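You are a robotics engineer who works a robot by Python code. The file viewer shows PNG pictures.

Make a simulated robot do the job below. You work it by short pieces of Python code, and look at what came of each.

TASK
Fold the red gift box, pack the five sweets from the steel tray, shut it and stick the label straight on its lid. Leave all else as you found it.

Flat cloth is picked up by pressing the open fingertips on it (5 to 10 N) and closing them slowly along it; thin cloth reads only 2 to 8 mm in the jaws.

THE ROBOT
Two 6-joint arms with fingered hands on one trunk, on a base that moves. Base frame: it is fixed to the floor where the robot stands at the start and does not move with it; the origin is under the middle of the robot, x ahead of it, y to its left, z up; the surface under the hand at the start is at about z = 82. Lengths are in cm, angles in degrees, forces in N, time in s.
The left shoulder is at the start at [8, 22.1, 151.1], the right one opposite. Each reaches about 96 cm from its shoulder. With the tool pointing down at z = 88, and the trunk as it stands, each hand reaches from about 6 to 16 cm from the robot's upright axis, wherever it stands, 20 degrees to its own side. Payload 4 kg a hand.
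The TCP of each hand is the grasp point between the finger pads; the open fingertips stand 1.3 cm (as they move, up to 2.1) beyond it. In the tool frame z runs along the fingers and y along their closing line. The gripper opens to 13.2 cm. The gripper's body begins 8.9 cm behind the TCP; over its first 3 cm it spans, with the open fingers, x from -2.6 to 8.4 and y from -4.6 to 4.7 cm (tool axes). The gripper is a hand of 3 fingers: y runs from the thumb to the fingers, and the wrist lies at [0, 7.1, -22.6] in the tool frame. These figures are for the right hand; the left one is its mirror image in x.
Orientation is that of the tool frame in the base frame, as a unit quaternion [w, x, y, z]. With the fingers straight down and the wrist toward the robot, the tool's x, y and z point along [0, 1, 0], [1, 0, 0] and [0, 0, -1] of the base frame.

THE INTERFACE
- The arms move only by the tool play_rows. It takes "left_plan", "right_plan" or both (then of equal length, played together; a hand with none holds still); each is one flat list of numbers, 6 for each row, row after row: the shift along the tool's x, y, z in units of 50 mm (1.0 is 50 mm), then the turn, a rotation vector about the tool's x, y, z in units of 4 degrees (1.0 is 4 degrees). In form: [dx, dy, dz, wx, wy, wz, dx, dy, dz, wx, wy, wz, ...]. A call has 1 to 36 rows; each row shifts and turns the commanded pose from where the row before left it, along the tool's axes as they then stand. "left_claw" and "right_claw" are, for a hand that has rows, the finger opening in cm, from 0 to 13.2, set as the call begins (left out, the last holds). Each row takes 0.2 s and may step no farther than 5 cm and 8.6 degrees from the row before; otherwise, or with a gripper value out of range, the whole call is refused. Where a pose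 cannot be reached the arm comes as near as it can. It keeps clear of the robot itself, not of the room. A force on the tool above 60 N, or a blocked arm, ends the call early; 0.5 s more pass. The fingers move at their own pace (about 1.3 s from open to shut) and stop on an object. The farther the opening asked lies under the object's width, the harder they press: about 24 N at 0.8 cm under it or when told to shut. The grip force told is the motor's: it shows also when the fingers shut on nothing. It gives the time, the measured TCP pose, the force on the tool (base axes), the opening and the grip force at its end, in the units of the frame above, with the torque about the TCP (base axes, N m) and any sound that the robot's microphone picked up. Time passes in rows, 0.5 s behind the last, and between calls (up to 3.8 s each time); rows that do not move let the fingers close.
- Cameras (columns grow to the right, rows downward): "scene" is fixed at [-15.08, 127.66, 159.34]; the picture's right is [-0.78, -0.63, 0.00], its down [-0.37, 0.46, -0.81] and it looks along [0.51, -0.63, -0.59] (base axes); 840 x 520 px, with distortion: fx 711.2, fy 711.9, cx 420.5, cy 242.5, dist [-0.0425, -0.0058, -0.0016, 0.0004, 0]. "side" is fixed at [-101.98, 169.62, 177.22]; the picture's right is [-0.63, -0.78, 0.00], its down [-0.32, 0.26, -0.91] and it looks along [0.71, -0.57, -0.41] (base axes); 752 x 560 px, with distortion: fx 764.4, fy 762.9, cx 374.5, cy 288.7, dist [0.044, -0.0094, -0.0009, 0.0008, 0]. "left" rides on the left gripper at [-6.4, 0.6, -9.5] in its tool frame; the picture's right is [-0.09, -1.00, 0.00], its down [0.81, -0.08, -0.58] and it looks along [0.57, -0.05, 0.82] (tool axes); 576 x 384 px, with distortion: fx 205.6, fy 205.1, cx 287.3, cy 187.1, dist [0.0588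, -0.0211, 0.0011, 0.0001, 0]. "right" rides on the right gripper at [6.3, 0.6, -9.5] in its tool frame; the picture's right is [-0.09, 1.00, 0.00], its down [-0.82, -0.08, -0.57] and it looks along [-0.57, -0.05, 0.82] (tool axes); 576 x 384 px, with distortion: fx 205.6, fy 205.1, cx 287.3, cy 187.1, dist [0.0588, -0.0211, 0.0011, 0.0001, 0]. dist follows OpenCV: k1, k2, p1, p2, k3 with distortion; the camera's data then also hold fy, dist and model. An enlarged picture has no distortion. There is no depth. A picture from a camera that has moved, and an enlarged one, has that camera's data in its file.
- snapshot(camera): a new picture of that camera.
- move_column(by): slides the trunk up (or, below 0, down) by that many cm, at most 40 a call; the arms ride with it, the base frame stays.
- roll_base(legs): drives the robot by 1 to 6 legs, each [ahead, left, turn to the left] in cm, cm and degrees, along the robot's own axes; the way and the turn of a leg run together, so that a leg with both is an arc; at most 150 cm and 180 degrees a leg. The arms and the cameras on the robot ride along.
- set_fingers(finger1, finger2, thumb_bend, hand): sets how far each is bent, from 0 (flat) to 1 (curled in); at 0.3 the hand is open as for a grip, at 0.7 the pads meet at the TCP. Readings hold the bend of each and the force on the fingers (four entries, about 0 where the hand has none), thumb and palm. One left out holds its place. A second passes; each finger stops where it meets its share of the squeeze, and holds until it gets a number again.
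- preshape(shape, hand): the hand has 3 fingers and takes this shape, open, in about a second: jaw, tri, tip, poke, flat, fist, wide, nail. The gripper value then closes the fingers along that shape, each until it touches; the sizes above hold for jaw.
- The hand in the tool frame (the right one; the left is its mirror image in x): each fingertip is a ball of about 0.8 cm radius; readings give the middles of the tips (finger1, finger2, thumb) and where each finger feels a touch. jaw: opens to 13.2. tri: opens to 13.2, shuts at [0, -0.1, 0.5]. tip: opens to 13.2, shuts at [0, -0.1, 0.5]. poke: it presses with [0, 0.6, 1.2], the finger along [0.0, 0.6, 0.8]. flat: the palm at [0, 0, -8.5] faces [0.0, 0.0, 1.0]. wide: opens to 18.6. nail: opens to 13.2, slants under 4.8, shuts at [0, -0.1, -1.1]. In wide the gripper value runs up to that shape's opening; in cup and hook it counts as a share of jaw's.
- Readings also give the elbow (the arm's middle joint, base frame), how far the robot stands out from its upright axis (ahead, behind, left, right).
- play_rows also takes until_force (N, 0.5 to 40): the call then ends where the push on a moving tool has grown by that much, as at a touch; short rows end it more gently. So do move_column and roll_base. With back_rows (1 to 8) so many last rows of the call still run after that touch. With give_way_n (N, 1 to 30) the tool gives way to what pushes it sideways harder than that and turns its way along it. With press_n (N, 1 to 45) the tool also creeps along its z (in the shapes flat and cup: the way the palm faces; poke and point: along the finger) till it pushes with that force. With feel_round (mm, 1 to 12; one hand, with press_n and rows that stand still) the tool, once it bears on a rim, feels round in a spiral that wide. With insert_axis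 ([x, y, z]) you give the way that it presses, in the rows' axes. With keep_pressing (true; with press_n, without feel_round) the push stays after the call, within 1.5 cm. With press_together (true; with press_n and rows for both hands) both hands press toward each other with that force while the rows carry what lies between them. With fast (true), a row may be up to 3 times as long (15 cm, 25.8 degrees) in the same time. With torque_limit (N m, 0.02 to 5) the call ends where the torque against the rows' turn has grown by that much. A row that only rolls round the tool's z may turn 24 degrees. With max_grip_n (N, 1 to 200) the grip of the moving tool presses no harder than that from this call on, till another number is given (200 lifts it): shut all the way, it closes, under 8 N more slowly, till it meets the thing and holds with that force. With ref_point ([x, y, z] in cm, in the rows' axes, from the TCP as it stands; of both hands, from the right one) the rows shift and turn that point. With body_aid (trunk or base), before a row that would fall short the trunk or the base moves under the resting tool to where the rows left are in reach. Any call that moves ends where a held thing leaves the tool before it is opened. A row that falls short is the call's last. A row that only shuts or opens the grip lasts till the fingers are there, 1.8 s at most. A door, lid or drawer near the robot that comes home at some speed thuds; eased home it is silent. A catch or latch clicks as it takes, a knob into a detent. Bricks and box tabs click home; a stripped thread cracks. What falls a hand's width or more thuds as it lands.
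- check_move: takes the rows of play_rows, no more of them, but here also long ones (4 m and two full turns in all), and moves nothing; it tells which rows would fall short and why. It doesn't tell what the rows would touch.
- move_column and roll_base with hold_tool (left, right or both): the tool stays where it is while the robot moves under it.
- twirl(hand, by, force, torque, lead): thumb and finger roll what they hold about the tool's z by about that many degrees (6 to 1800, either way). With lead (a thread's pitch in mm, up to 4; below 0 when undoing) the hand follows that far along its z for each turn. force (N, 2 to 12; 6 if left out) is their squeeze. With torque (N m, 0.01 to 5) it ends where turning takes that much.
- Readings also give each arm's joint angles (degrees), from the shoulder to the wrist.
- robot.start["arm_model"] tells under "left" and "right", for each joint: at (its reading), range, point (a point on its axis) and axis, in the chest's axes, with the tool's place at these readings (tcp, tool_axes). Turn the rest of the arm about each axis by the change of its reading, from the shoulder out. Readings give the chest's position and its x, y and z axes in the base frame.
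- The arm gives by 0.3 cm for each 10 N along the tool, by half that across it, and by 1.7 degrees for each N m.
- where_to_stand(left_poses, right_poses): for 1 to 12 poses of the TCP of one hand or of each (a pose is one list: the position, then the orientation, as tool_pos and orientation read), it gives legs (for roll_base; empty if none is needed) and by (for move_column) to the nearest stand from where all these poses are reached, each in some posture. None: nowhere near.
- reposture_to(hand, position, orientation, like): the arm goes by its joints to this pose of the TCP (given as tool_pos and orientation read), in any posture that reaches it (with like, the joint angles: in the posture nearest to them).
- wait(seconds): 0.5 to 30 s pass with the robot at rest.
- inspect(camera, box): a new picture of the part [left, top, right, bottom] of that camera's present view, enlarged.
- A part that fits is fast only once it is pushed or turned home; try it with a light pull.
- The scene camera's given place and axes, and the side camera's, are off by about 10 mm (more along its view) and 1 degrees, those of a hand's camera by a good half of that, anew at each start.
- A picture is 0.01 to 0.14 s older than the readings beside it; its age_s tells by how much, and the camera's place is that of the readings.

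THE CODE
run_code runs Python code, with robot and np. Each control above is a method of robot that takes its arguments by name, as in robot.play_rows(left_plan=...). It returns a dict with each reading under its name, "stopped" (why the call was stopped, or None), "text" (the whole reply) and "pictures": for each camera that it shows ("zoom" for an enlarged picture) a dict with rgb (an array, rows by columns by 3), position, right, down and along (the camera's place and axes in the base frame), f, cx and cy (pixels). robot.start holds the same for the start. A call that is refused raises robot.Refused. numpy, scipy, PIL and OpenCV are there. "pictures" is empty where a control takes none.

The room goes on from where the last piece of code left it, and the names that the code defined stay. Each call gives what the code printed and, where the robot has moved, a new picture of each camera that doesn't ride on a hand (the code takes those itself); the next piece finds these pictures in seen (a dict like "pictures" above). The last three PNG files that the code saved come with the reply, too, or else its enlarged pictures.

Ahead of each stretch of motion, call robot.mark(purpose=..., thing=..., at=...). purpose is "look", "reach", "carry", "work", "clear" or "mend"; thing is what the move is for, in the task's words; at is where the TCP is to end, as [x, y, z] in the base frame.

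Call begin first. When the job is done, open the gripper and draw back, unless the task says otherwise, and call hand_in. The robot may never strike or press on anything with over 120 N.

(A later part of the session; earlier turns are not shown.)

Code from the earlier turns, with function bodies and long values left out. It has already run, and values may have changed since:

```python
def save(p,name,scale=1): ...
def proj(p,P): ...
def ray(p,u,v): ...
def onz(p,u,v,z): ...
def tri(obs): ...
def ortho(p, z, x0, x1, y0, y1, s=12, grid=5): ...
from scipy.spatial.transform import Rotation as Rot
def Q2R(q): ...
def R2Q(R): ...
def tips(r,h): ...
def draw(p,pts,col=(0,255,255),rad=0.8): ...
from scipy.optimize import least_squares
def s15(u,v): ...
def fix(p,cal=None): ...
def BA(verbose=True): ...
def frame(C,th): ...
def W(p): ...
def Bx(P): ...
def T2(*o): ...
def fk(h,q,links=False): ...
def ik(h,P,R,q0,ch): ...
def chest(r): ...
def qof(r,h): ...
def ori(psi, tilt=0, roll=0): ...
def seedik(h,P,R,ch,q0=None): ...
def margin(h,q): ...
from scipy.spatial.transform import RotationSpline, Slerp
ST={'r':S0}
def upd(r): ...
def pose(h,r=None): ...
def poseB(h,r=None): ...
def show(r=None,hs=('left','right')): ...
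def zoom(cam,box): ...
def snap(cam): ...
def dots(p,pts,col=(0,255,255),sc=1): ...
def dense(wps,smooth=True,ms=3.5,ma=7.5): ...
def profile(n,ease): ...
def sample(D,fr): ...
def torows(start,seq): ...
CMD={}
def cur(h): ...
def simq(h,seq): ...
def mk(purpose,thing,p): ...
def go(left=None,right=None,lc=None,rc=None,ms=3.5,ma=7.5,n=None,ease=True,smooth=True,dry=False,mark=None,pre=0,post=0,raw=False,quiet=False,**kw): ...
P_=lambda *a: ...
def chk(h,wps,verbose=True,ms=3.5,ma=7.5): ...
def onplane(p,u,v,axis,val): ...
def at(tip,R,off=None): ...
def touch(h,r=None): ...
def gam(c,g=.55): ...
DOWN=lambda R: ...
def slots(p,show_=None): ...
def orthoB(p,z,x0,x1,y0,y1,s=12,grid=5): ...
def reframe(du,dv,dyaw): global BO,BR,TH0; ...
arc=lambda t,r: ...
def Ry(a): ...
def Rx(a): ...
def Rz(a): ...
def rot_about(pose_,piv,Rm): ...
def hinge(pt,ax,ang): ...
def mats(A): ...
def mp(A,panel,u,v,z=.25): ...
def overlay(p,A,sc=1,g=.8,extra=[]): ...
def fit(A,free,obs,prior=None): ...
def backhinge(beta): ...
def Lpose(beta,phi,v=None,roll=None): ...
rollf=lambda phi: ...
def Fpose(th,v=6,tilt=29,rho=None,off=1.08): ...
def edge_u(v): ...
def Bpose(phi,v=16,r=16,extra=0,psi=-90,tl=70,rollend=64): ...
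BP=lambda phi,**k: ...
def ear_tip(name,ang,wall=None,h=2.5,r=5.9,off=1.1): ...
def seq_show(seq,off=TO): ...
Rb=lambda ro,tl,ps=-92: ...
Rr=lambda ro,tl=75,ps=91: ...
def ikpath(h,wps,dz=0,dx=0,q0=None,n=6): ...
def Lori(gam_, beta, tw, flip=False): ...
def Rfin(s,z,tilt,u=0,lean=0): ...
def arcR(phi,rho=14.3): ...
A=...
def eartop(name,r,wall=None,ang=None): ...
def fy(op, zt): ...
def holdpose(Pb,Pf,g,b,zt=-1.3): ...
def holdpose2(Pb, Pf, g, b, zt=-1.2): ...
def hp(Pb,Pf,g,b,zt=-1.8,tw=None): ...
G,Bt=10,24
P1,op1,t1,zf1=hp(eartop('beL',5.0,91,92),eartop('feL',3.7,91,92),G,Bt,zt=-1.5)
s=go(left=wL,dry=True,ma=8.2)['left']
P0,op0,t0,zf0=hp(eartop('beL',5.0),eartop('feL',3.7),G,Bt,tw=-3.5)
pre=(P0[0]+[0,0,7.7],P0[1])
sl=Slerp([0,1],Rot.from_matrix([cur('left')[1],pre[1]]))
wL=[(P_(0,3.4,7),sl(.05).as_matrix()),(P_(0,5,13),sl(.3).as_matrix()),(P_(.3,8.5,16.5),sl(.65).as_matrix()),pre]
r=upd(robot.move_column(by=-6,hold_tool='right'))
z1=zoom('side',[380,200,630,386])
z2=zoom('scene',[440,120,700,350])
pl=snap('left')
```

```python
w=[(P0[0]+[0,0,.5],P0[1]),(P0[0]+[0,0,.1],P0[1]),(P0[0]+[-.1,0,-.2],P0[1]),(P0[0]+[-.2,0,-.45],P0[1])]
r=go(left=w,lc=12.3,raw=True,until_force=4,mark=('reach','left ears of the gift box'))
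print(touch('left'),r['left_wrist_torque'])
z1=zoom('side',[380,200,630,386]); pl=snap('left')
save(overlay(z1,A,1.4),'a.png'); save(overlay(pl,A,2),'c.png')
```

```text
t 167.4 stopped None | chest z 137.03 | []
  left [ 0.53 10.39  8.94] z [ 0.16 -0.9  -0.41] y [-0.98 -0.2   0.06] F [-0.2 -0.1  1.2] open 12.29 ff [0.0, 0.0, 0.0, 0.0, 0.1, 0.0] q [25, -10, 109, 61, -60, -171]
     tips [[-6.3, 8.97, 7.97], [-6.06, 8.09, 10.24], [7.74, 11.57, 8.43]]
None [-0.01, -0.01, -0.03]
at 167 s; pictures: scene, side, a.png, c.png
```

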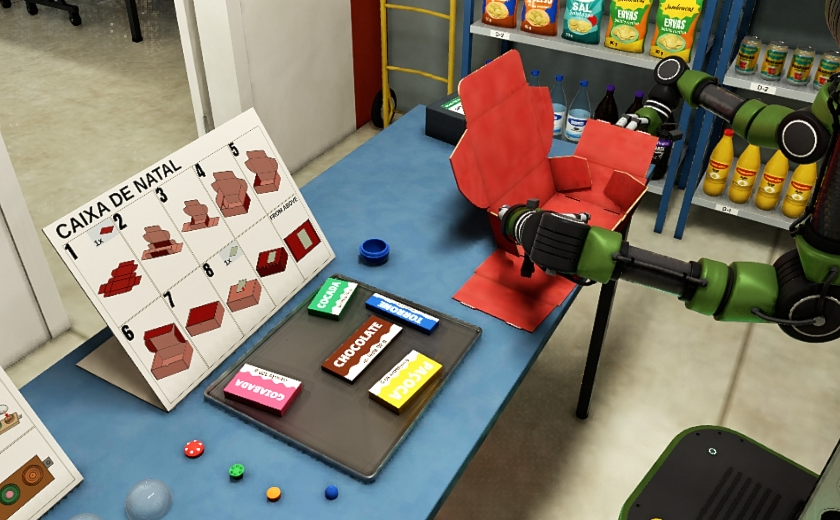

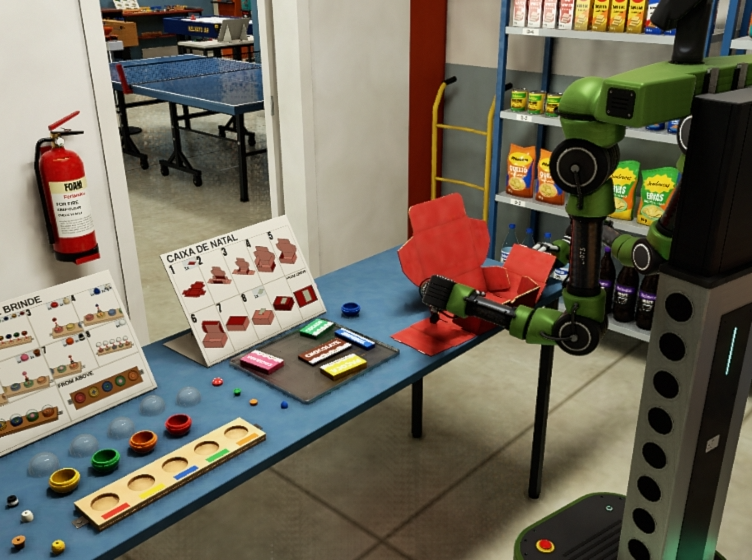

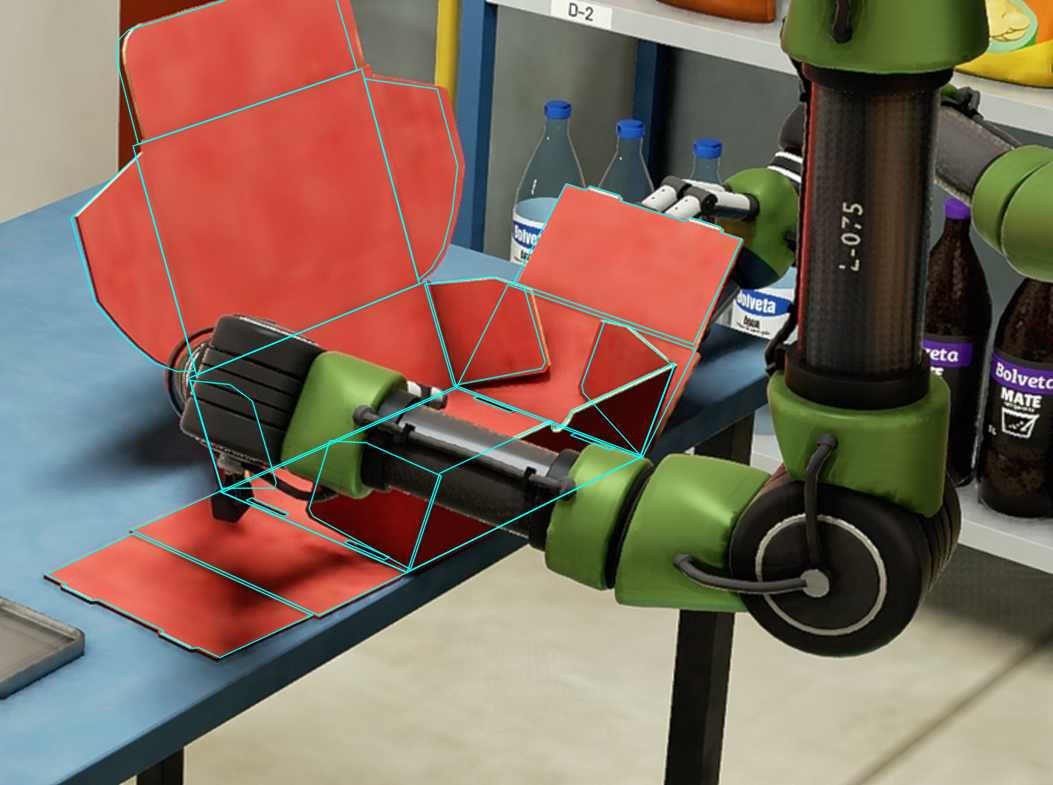

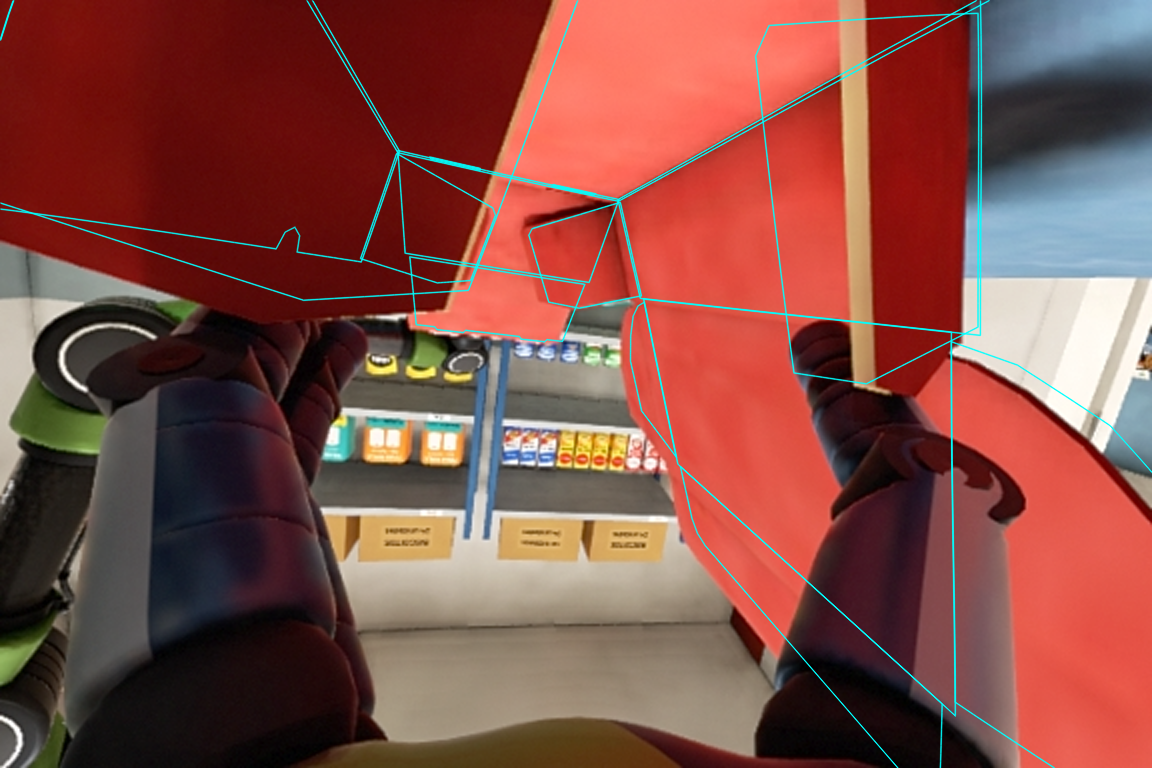

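```python
B=fit(A,['back','beL'],[(z1,1.4,76,214,'dustL',29,18.7),(z1,1.4,445,87,'dustR',29,-18.7),(pl,2,865,386,'beL',14.35,20.05),(pl,2,912,395,'beL',15.55,17.7)])
B2=fit(A,['front','feL'],[(pl,2,450,305,'feL',-14.35,20.05),(pl,2,262,320,'feL',-15.55,17.7)],prior=dict(front=2))
for dz in(0,-2):
 for g,b in[(10,12),(18,12),(25,12),(18,15),(18,9)]:
    s=''
    for wf,wb in[(None,None),(91,91)]:
        P,op,tw,zf=holdpose(eartop('beL',6.4,wb,None if wb is None else 90),eartop('feL',4.2,wf,None if wb is None else 90),g,b,-1.5)
        q=ikpath('left',[P],dz)[-1]
        s+=' | z %.1f op %.1f tw %.1f zf %.1f '%(P[0][2],op,tw,zf)+str(q.round().astype(int).tolist())
    print(dz,g,b,s)
zz=zoom('left',[380,130,520,230]);save(zz,'a.png',1.5)
```

```text
{'back': 67.52, 'beL': 64.22} res mm [1.7 1.2 2.5 2. ]
{'front': 72.14, 'feL': 74.78} res mm [1.7 2.7]
0 10 12  | z 9.8 op 9.6 tw -2.4 zf -2.7 [30, -9, 101, 77, -63, -178, 0] | z 8.3 op -0.5 tw -17.0 zf -2.3 [28, -10, 102, 66, -62, -161, 0]
0 18 12  | z 9.6 op 8.3 tw -0.7 zf -4.2 [28, -13, 104, 77, -52, -179, 0] | z 8.2 op -1.4 tw -15.0 zf -2.8 [26, -15, 105, 65, -52, -160, 0]
0 25 12  | z 9.5 op 7.3 tw 0.7 zf -5.6 [25, -16, 106, 77, -42, -179, 0] | z 8.1 op -2.3 tw -13.3 zf -3.2 [24, -18, 108, 64, -43, -158, 0]
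0 18 15  | z 9.5 op 8.4 tw -0.0 zf -4.2 [27, -14, 106, 74, -52, -178, 0] | z 8.1 op -1.4 tw -13.9 zf -2.8 [26, -15, 107, 62, -52, -159, 0]
0 18 9  | z 9.8 op 8.3 tw -1.5 zf -4.3 [28, -13, 102, 81, -52, -180, 0] | z 8.3 op -1.4 tw -16.0 zf -2.8 [27, -14, 104, 69, -53, -161, 0]
-2 10 12  | z 9.8 op 9.6 tw -2.4 zf -2.7 [30, -10, 104, 75, -63, -175, 0] | z 8.3 op -0.5 tw -17.0 zf -2.3 [28, -10, 106, 65, -63, -158, 0]
-2 18 12  | z 9.6 op 8.3 tw -0.7 zf -4.2 [28, -14, 107, 75, -53, -175, 0] | z 8.2 op -1.4 tw -15.0 zf -2.8 [26, -15, 109, 63, -54, -156, 0]
-2 25 12  | z 9.5 op 7.3 tw 0.7 zf -5.6 [25, -17, 110, 74, -43, -174, 0] | z 8.1 op -2.3 tw -13.3 zf -3.2 [24, -18, 111, 61, -45, -154, 0]
-2 18 15  | z 9.5 op 8.4 tw -0.0 zf -4.2 [27, -14, 109, 71, -53, -174, 0] | z 8.1 op -1.4 tw -13.9 zf -2.8 [26, -15, 110, 60, -54, -156, 0]
-2 18 9  | z 9.8 op 8.3 tw -1.5 zf -4.3 [28, -13, 106, 78, -53, -176, 0] | z 8.3 op -1.4 tw -16.0 zf -2.8 [27, -15, 107, 66, -54, -157, 0]
at 167 s; pictures: a.png
```

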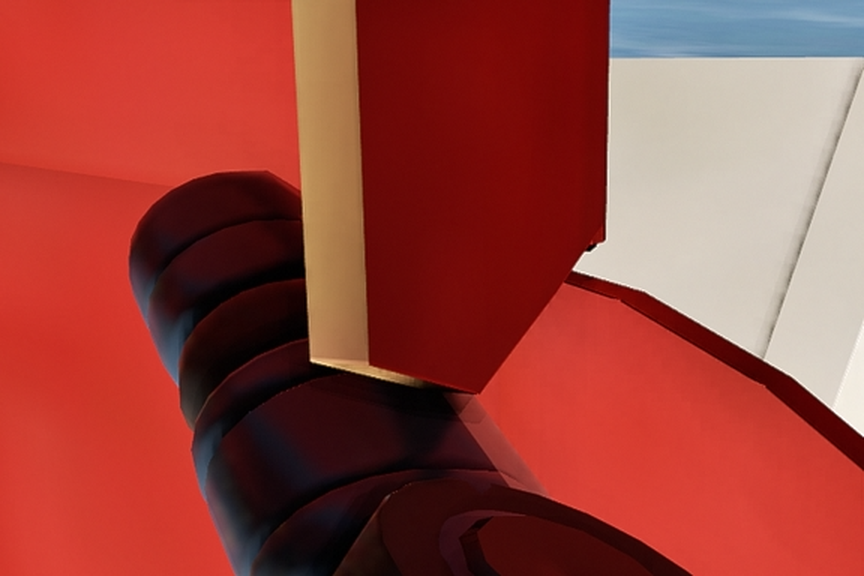

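```python
G,Bt,TW,OP=10,14,-11,7.5
RL=Lori(G,Bt,TW,True);TC=np.array([0,-fy(OP,-1.7),-1.7])
def thp(wall,dz=0,r=6.0,ang=73): return (eartop('beL',r,wall,ang)+[0,0,0]+np.array([-np.sin(np.radians(wall-63)),0,np.cos(np.radians(wall-63))])*.9+[0,0,dz]-RL@TC,RL)
c=cur('left');sl=Slerp([0,1],Rot.from_matrix([c[1],RL]))
a=thp(66,.45)
w1=[(c[0]*.5+a[0]*.5+[0,0,.45],sl(.5).as_matrix()),(a[0]+[0,0,.1],RL),a]
w2=[thp(x,d) for x,d in[(67,0),(71,-.05),(76,-.05),(81,-.05),(85,-.05),(88,-.05),(90,-.05)]]
for p,R in w1+w2: print(p.round(2),'finger',(p+R@[-1.2,fy(OP,-3),-3]).round(2),'cam',(p+R@[-8.4,0,-8.9]).round(1))
print(simq('left',w1+w2).round()[[0,2,5,-1]])
print([eartop('feL',r).round(2).tolist() for r in(2,3,4)])
```

```text
[ 0.84 11.06 10.34] finger [-5.1  13.08 10.84] cam [-2.1 21.8  5.4]
[ 1.25 11.38 10.89] finger [-4.71 13.32 11.47] cam [-2.2 21.6  5. ]
[ 1.25 11.38 10.79] finger [-4.71 13.32 11.37] cam [-2.2 21.6  4.9]
[ 1.08 11.38 10.29] finger [-4.88 13.32 10.87] cam [-2.3 21.6  4.4]
[ 0.41 11.38 10.04] finger [-5.55 13.32 10.62] cam [-3.  21.6  4.2]
[-0.4  11.38  9.72] finger [-6.36 13.32 10.3 ] cam [-3.8 21.6  3.9]
[-1.18 11.38  9.33] finger [-7.14 13.32  9.91] cam [-4.6 21.6  3.5]
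[-1.78 11.38  8.97] finger [-7.74 13.32  9.56] cam [-5.2 21.6  3.1]
[-2.21 11.38  8.68] finger [-8.17 13.32  9.26] cam [-5.6 21.6  2.8]
[-2.49 11.38  8.47] finger [-8.45 13.32  9.05] cam [-5.9 21.6  2.6]
[[  27.   -9.  107.   64.  -63. -167.    0.]
 [  28.   -8.  104.   66.  -63. -164.    0.]
 [  29.  -10.  105.   68.  -63. -166.    0.]
 [  31.  -13.  105.   69.  -64. -169.    0.]]
[[-8.33, 12.8, 8.05], [-7.37, 13.03, 8.23], [-6.41, 13.26, 8.41]]
at 167 s; pictures: none, as the robot has not moved
```

```python
G,Bt,TW,OP=10,14,-10.3,6.8
RL=Lori(G,Bt,TW,True);TC=np.array([0,-fy(OP,-1.7),-1.7])
c=cur('left');sl=Slerp([0,1],Rot.from_matrix([c[1],RL]))
a=thp(66,.45)
w1=[(c[0]+[0,.1,.7],c[1]),(c[0]*.5+a[0]*.5+[0,0,.6],sl(.5).as_matrix()),(a[0]+[0,0,.1],RL),a]
r=go(left=w1,lc=OP,raw=True,mark=('mend','left back ear of the gift box'))
pl=snap('left');save(overlay(pl,A,2),'c.png')
z1=zoom('side',[380,200,630,386]);save(overlay(z1,A,1.4),'a.png')
```

```text
t 168.9 stopped None | chest z 137.04 | []
  left [ 1.46 11.31 10.74] z [ 0.17 -0.95 -0.24] y [-0.96 -0.22  0.17] F [ 0.8  0.5 -0.2] open 6.71 ff [0.1, 0.1, 0.0, 0.0, 0.1, 0.0] q [28, -8, 105, 67, -62, -164]
     tips [[-2.84, 10.1, 10.22], [-2.14, 9.7, 12.39], [5.57, 11.83, 9.9]]
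at 169 s; pictures: scene, side, c.png, a.png
```

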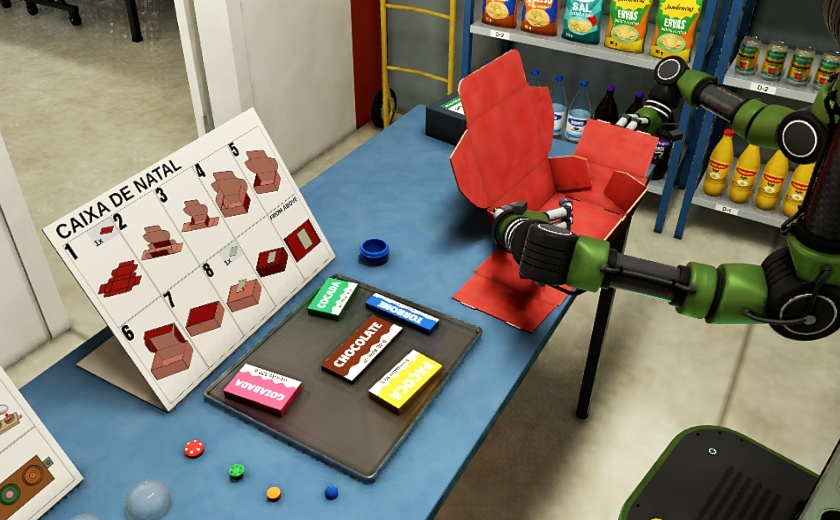

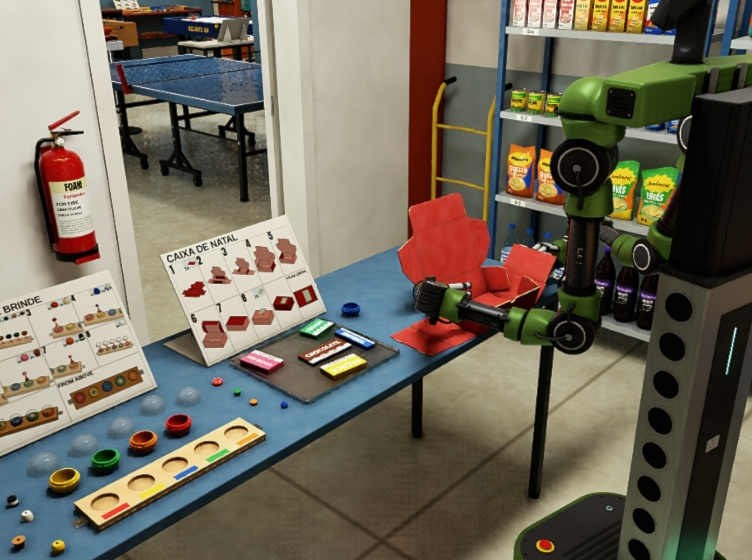

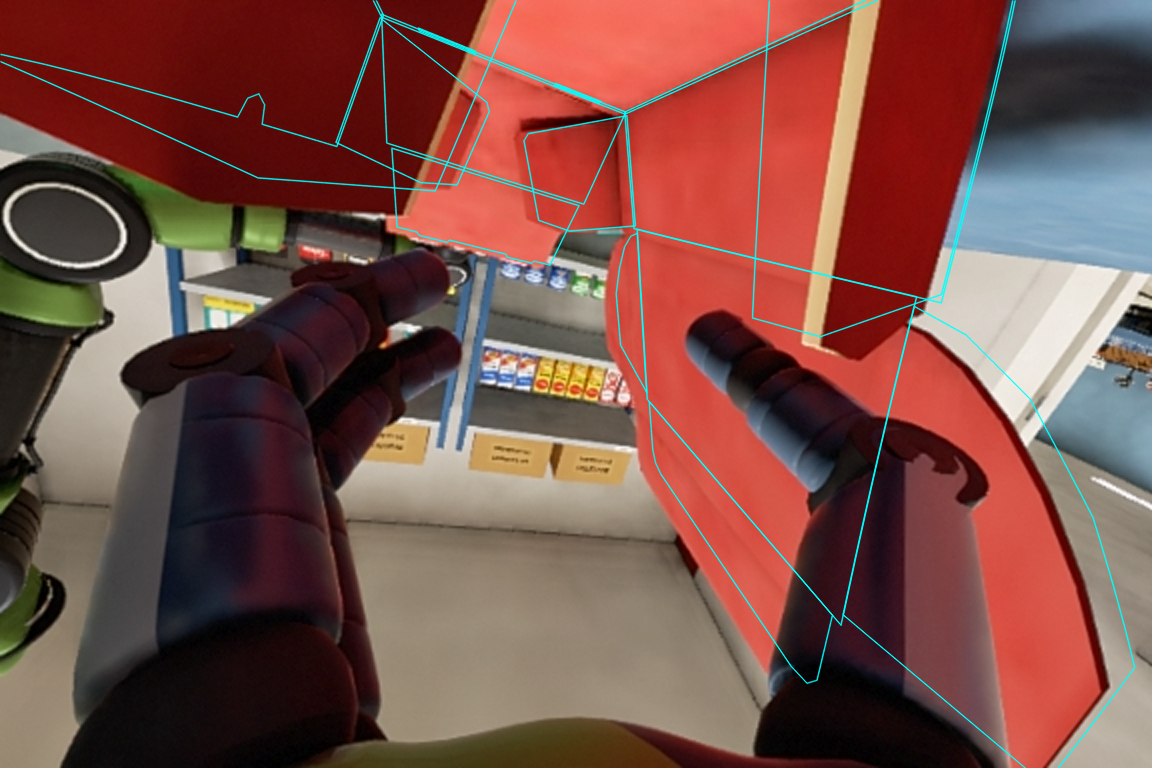

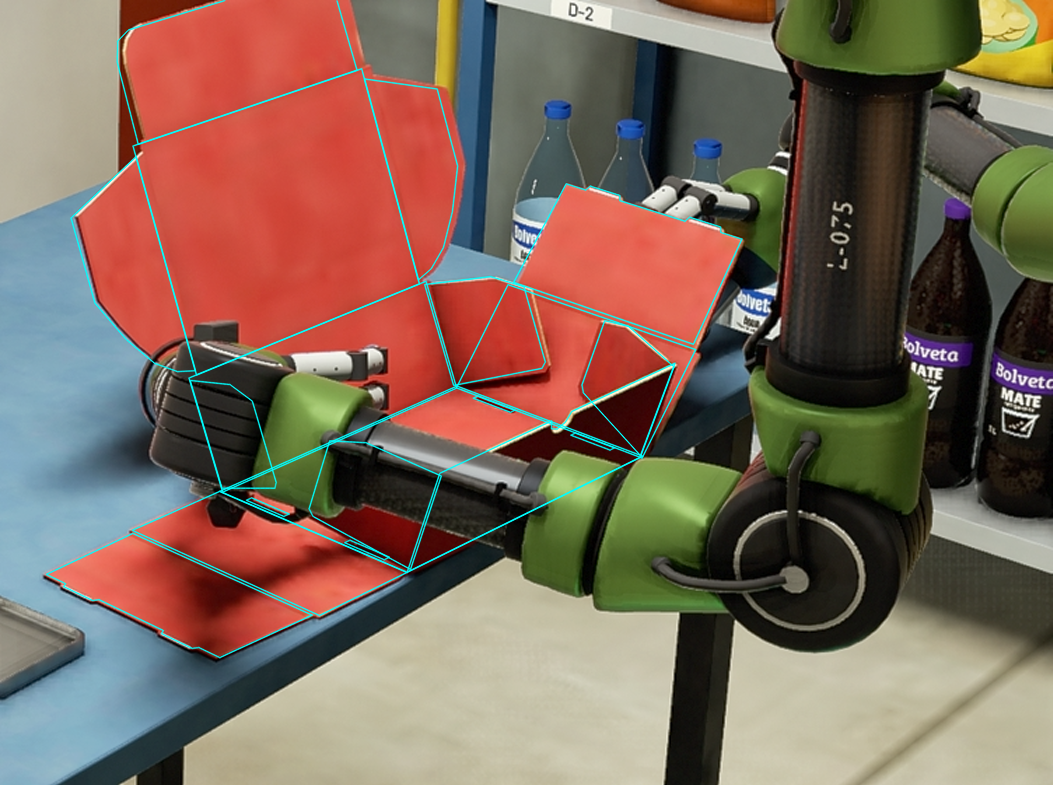

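```python
A.update(back=67.6,beL=65)
TC=np.array([0,-fy(OP,-1.9),-1.9])
w2=[thp(x,d,6.0,an) for x,d,an in[(67.6,.3,65),(68,-.03,65),(71,-.08,67),(75,-.08,70),(79,-.08,73),(83,-.08,76),(86,-.08,78),(88.5,-.08,79.5),(90,-.08,80)]]
print(w2[0][0].round(2),w2[-1][0].round(2),simq('left',w2).round()[-1])
r=go(left=w2,raw=True,mark=('work','back wall of the gift box'))
print(touch('left'),r['left_wrist_torque']);show(r,['right'])
B=dict(A,back=90,beL=80,beR=88)
z1=zoom('side',[380,200,630,386]);z2=zoom('scene',[440,120,700,350]); pl=snap('left')
save(overlay(z1,B,1.4),'a.png'); save(overlay(z2,B,1.4),'b.png'); save(overlay(pl,B,2),'c.png')
```

```text
[ 1.42 12.02 10.32] [-2.5  10.52  8.31] [  29.  -14.  105.   70.  -62. -170.    0.]
t 171.4 stopped None | chest z 136.88 | []
  left [-2.36 10.31  8.56] z [ 0.18 -0.95 -0.25] y [-0.96 -0.22  0.16] F [-1.3 -0.4  7.2] open 6.82 ff [0.0, 0.1, 0.0, 0.0, 7.3, 0.0] q [29, -14, 106, 70, -61, -170]
     tips [[-6.65, 9.09, 7.97], [-6.1, 8.65, 10.25], [1.9, 10.92, 7.79]]
[None, None, ([2.68, 14.18, 7.64], [0.78, 3.27, -0.15])] [0.3, -0.35, 0.07]
t 171.4 stopped None | chest z 136.88 | []
  right [ -0.08 -22.8    7.71] z [ 0.15  0.98 -0.14] y [0.01 0.14 0.99] F [ 0.1 -0.2 -0.6] open 4.49 ff [0.2, 0.2, 0.0, 0.1, 0.0, 0.0] q [18, 14, 80, 42, -103, -101]
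     tips [[-1.21, -21.72, 10.54], [1.16, -22.12, 10.67], [0.0, -22.87, 4.65]]
at 171 s; pictures: scene, side, a.png, b.png, c.png
```

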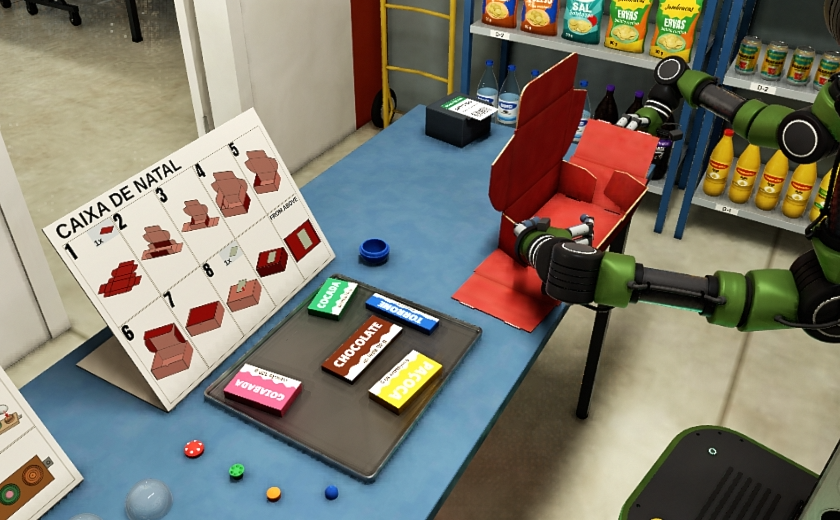

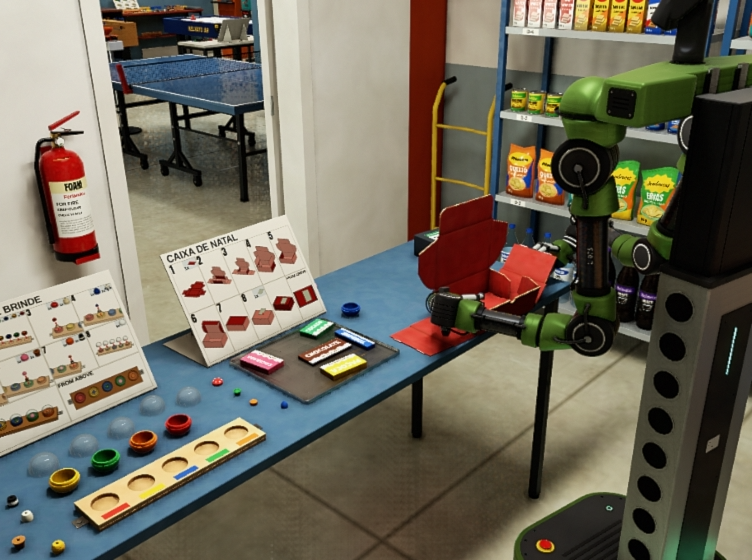

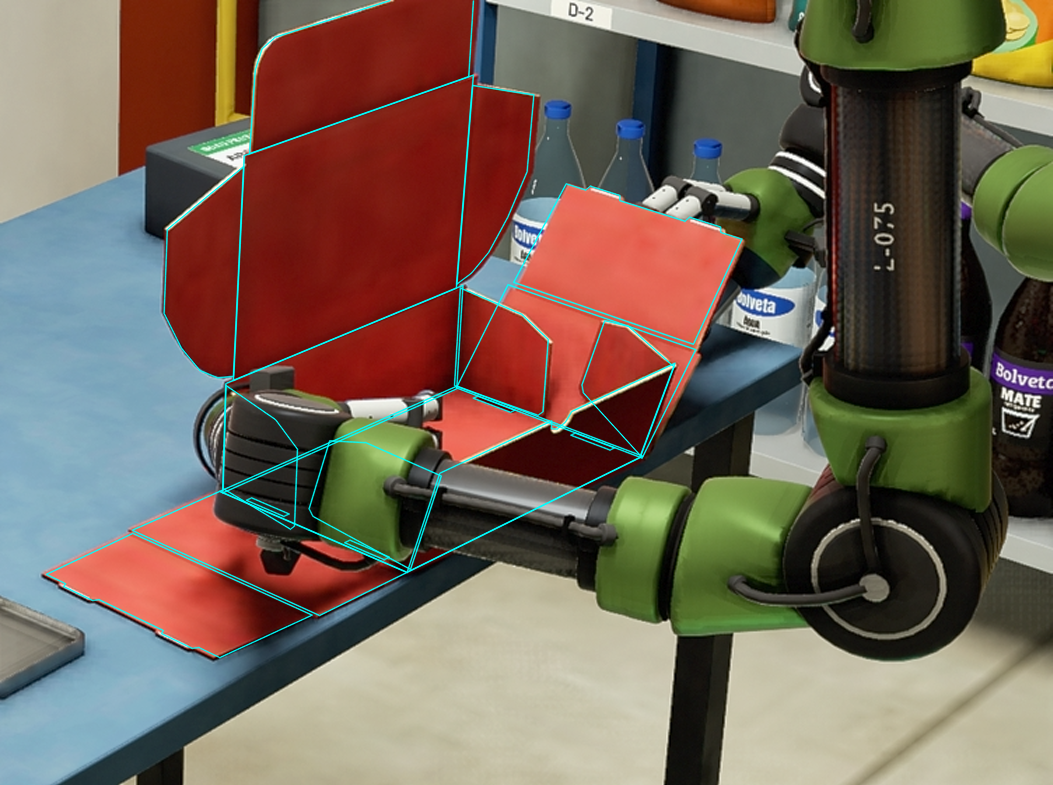

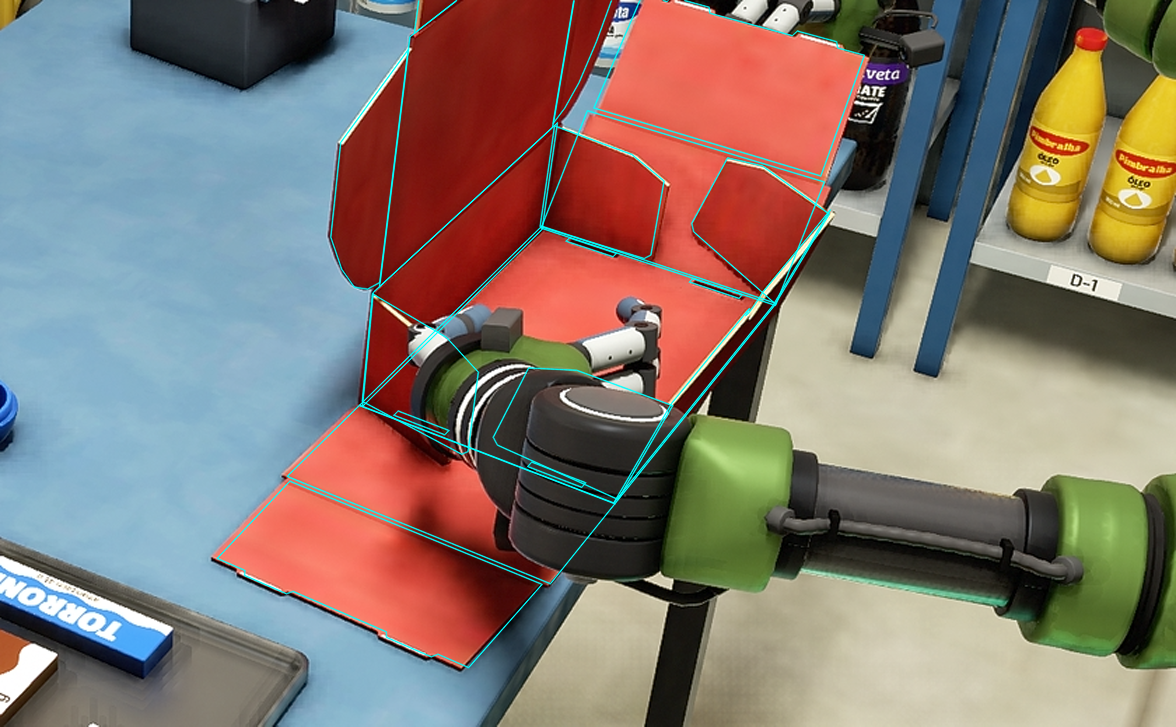

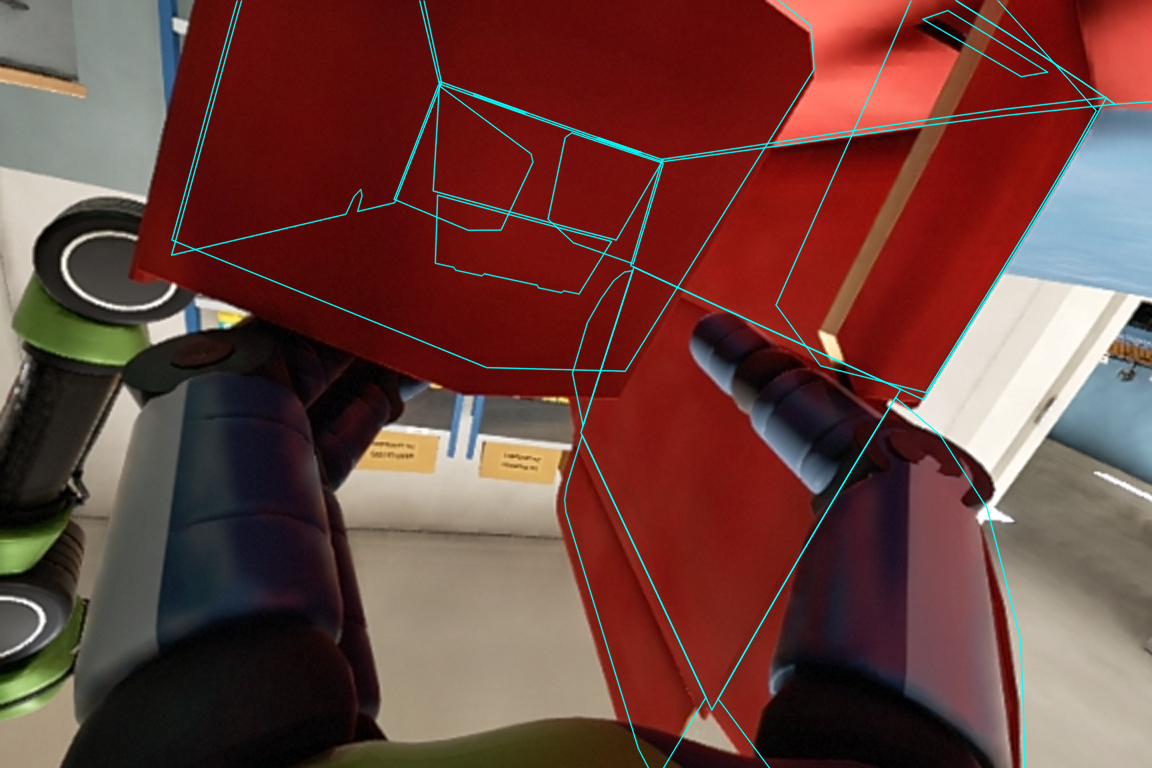

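```python
print(ST['r']['left_bend'])
mk('work','front wall of the gift box',poseB('left')[0])
r=upd(robot.set_fingers(finger1=.72,finger2=.72,hand='left'));show(r,['left']);print(touch('left'),r['left_bend'])
B=dict(A,back=90,beL=71,beR=88,front=88,feR=86)
z1=zoom('side',[380,200,630,386]);z2=zoom('scene',[440,120,700,350]); pl=snap('left')
save(overlay(z1,B,1.4),'a.png'); save(overlay(z2,B,1.4),'b.png'); save(overlay(pl,B,2),'c.png')
```

```text
[0.49, 0.49, 0.5]
t 172.7 stopped None | chest z 136.88 | []
  left [-2.38 10.3   8.57] z [ 0.18 -0.95 -0.25] y [-0.96 -0.22  0.16] F [-2.7  0.4  8.6] open 3.2 ff [1.6, 0.1, 0.1, 0.1, 6.5, 0.0] q [29, -14, 106, 69, -61, -170]
     tips [[-2.82, 10.27, 7.38], [-2.53, 9.64, 9.69], [1.87, 10.91, 7.78]]
[([-6.55, 13.31, 8.13], [-3.73, 3.03, 0.75]), None, ([2.7, 14.29, 7.54], [0.83, 3.39, -0.24])] [0.73, 0.72, 0.49]
at 173 s; pictures: scene, side, a.png, b.png, c.png
```

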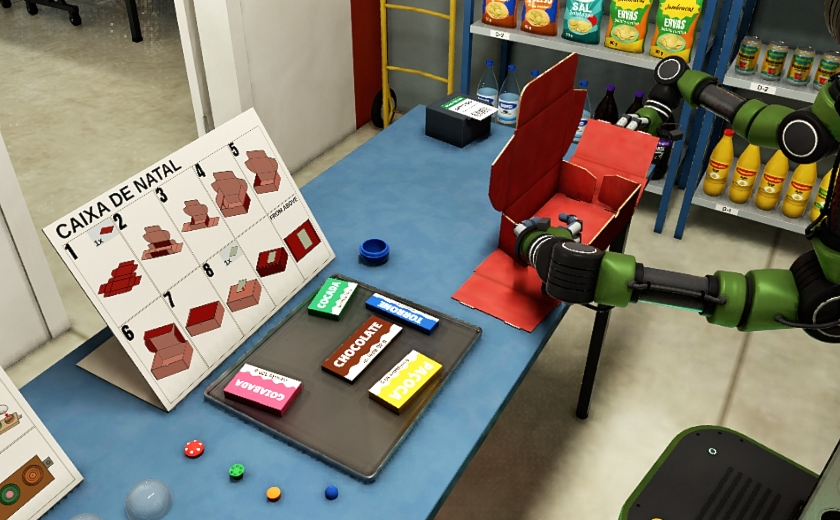

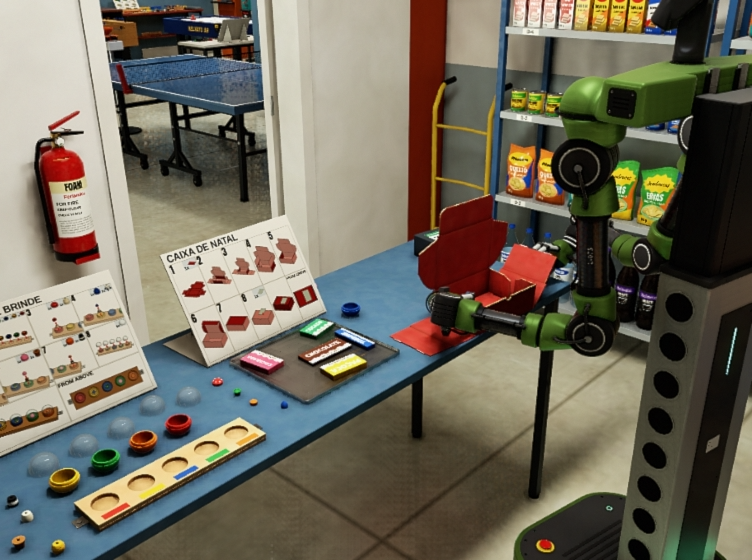

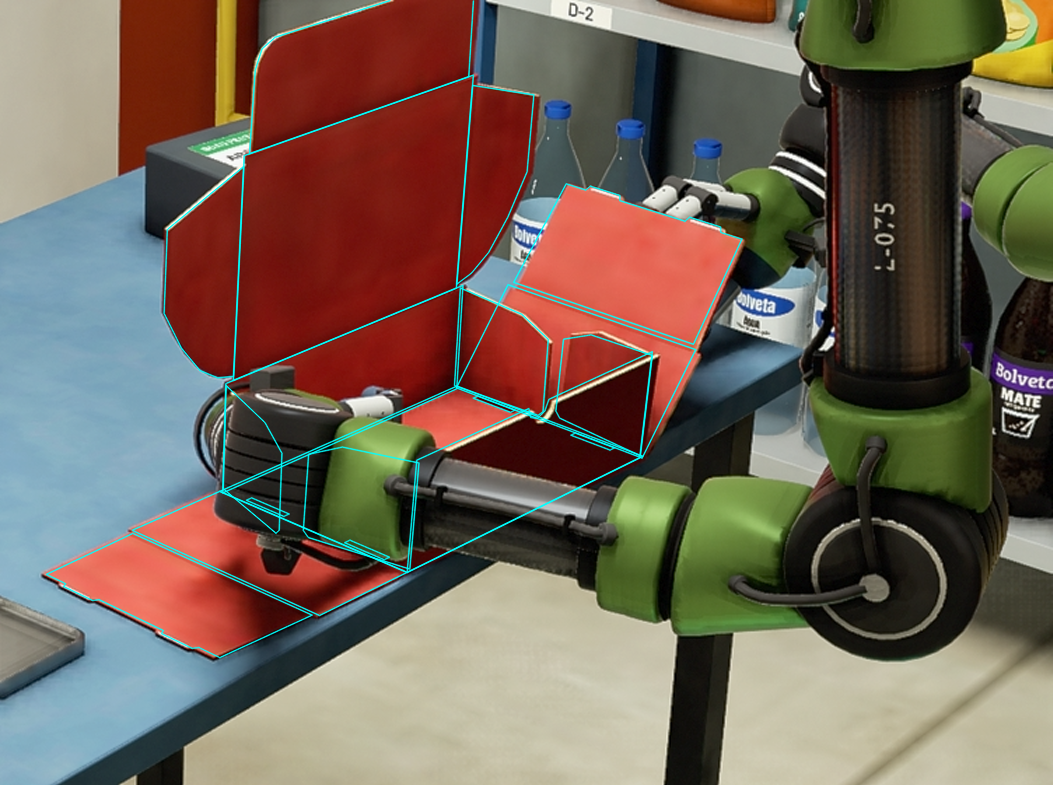

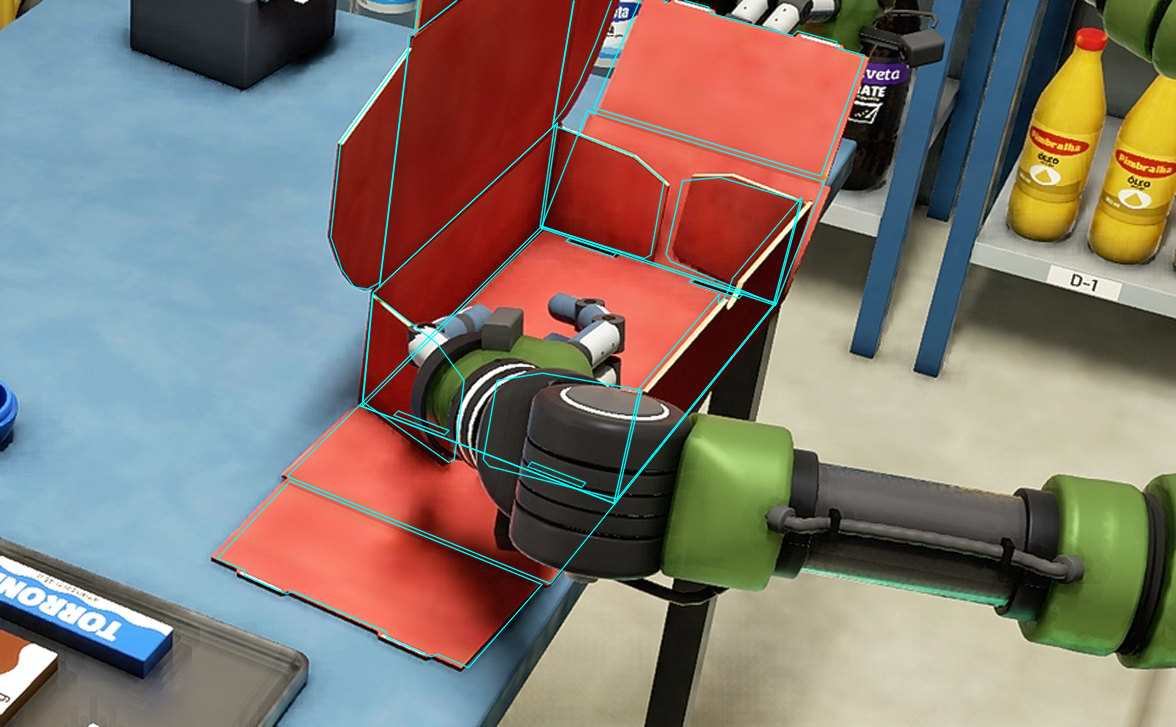

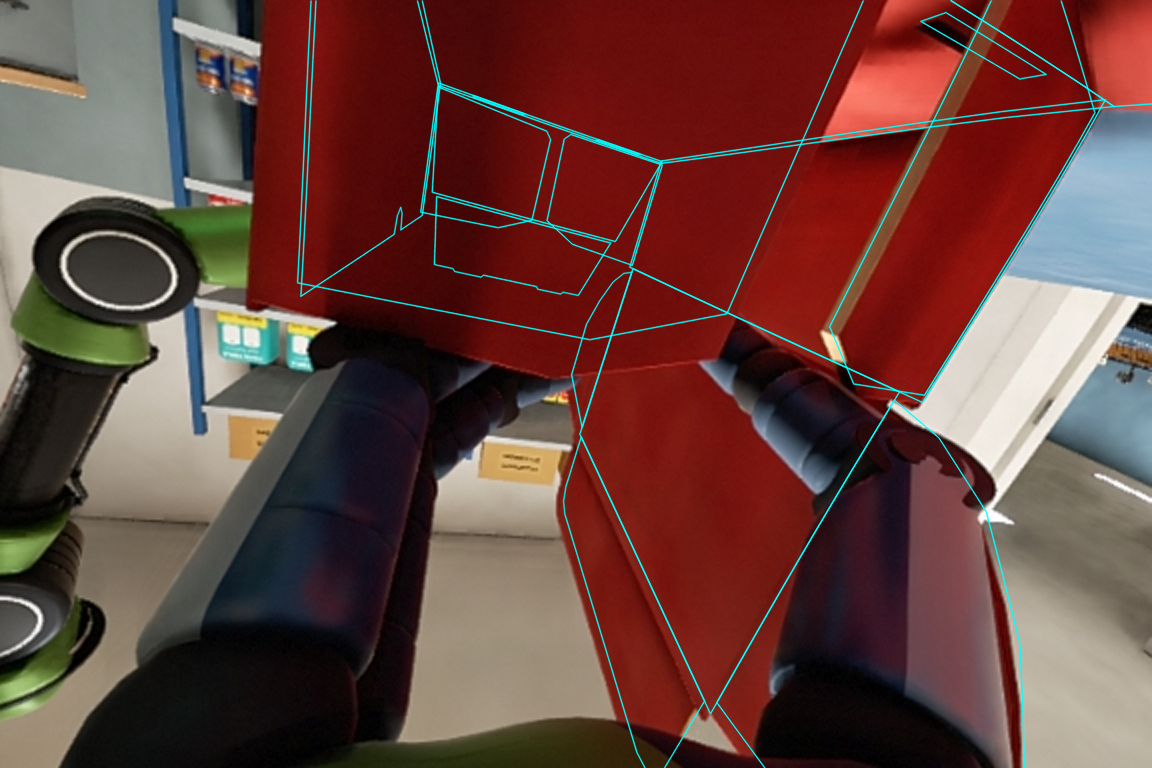

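```python
A.update(back=90,beL=71,beR=88,front=85.5,feR=84)
pr=snap('right');save(overlay(pr,A,2),'a.png')
z3=zoom('side',[460,185,570,305]);save(overlay(z3,A,1.5),'b.png')
z4=zoom('scene',[500,40,660,200]);save(overlay(z4,A,1.5),'c.png')
print(z3['rgb'].shape,z4['rgb'].shape)
```

```text
(561, 752, 3) (519, 840, 3)
at 173 s; pictures: a.png, b.png, c.png
```

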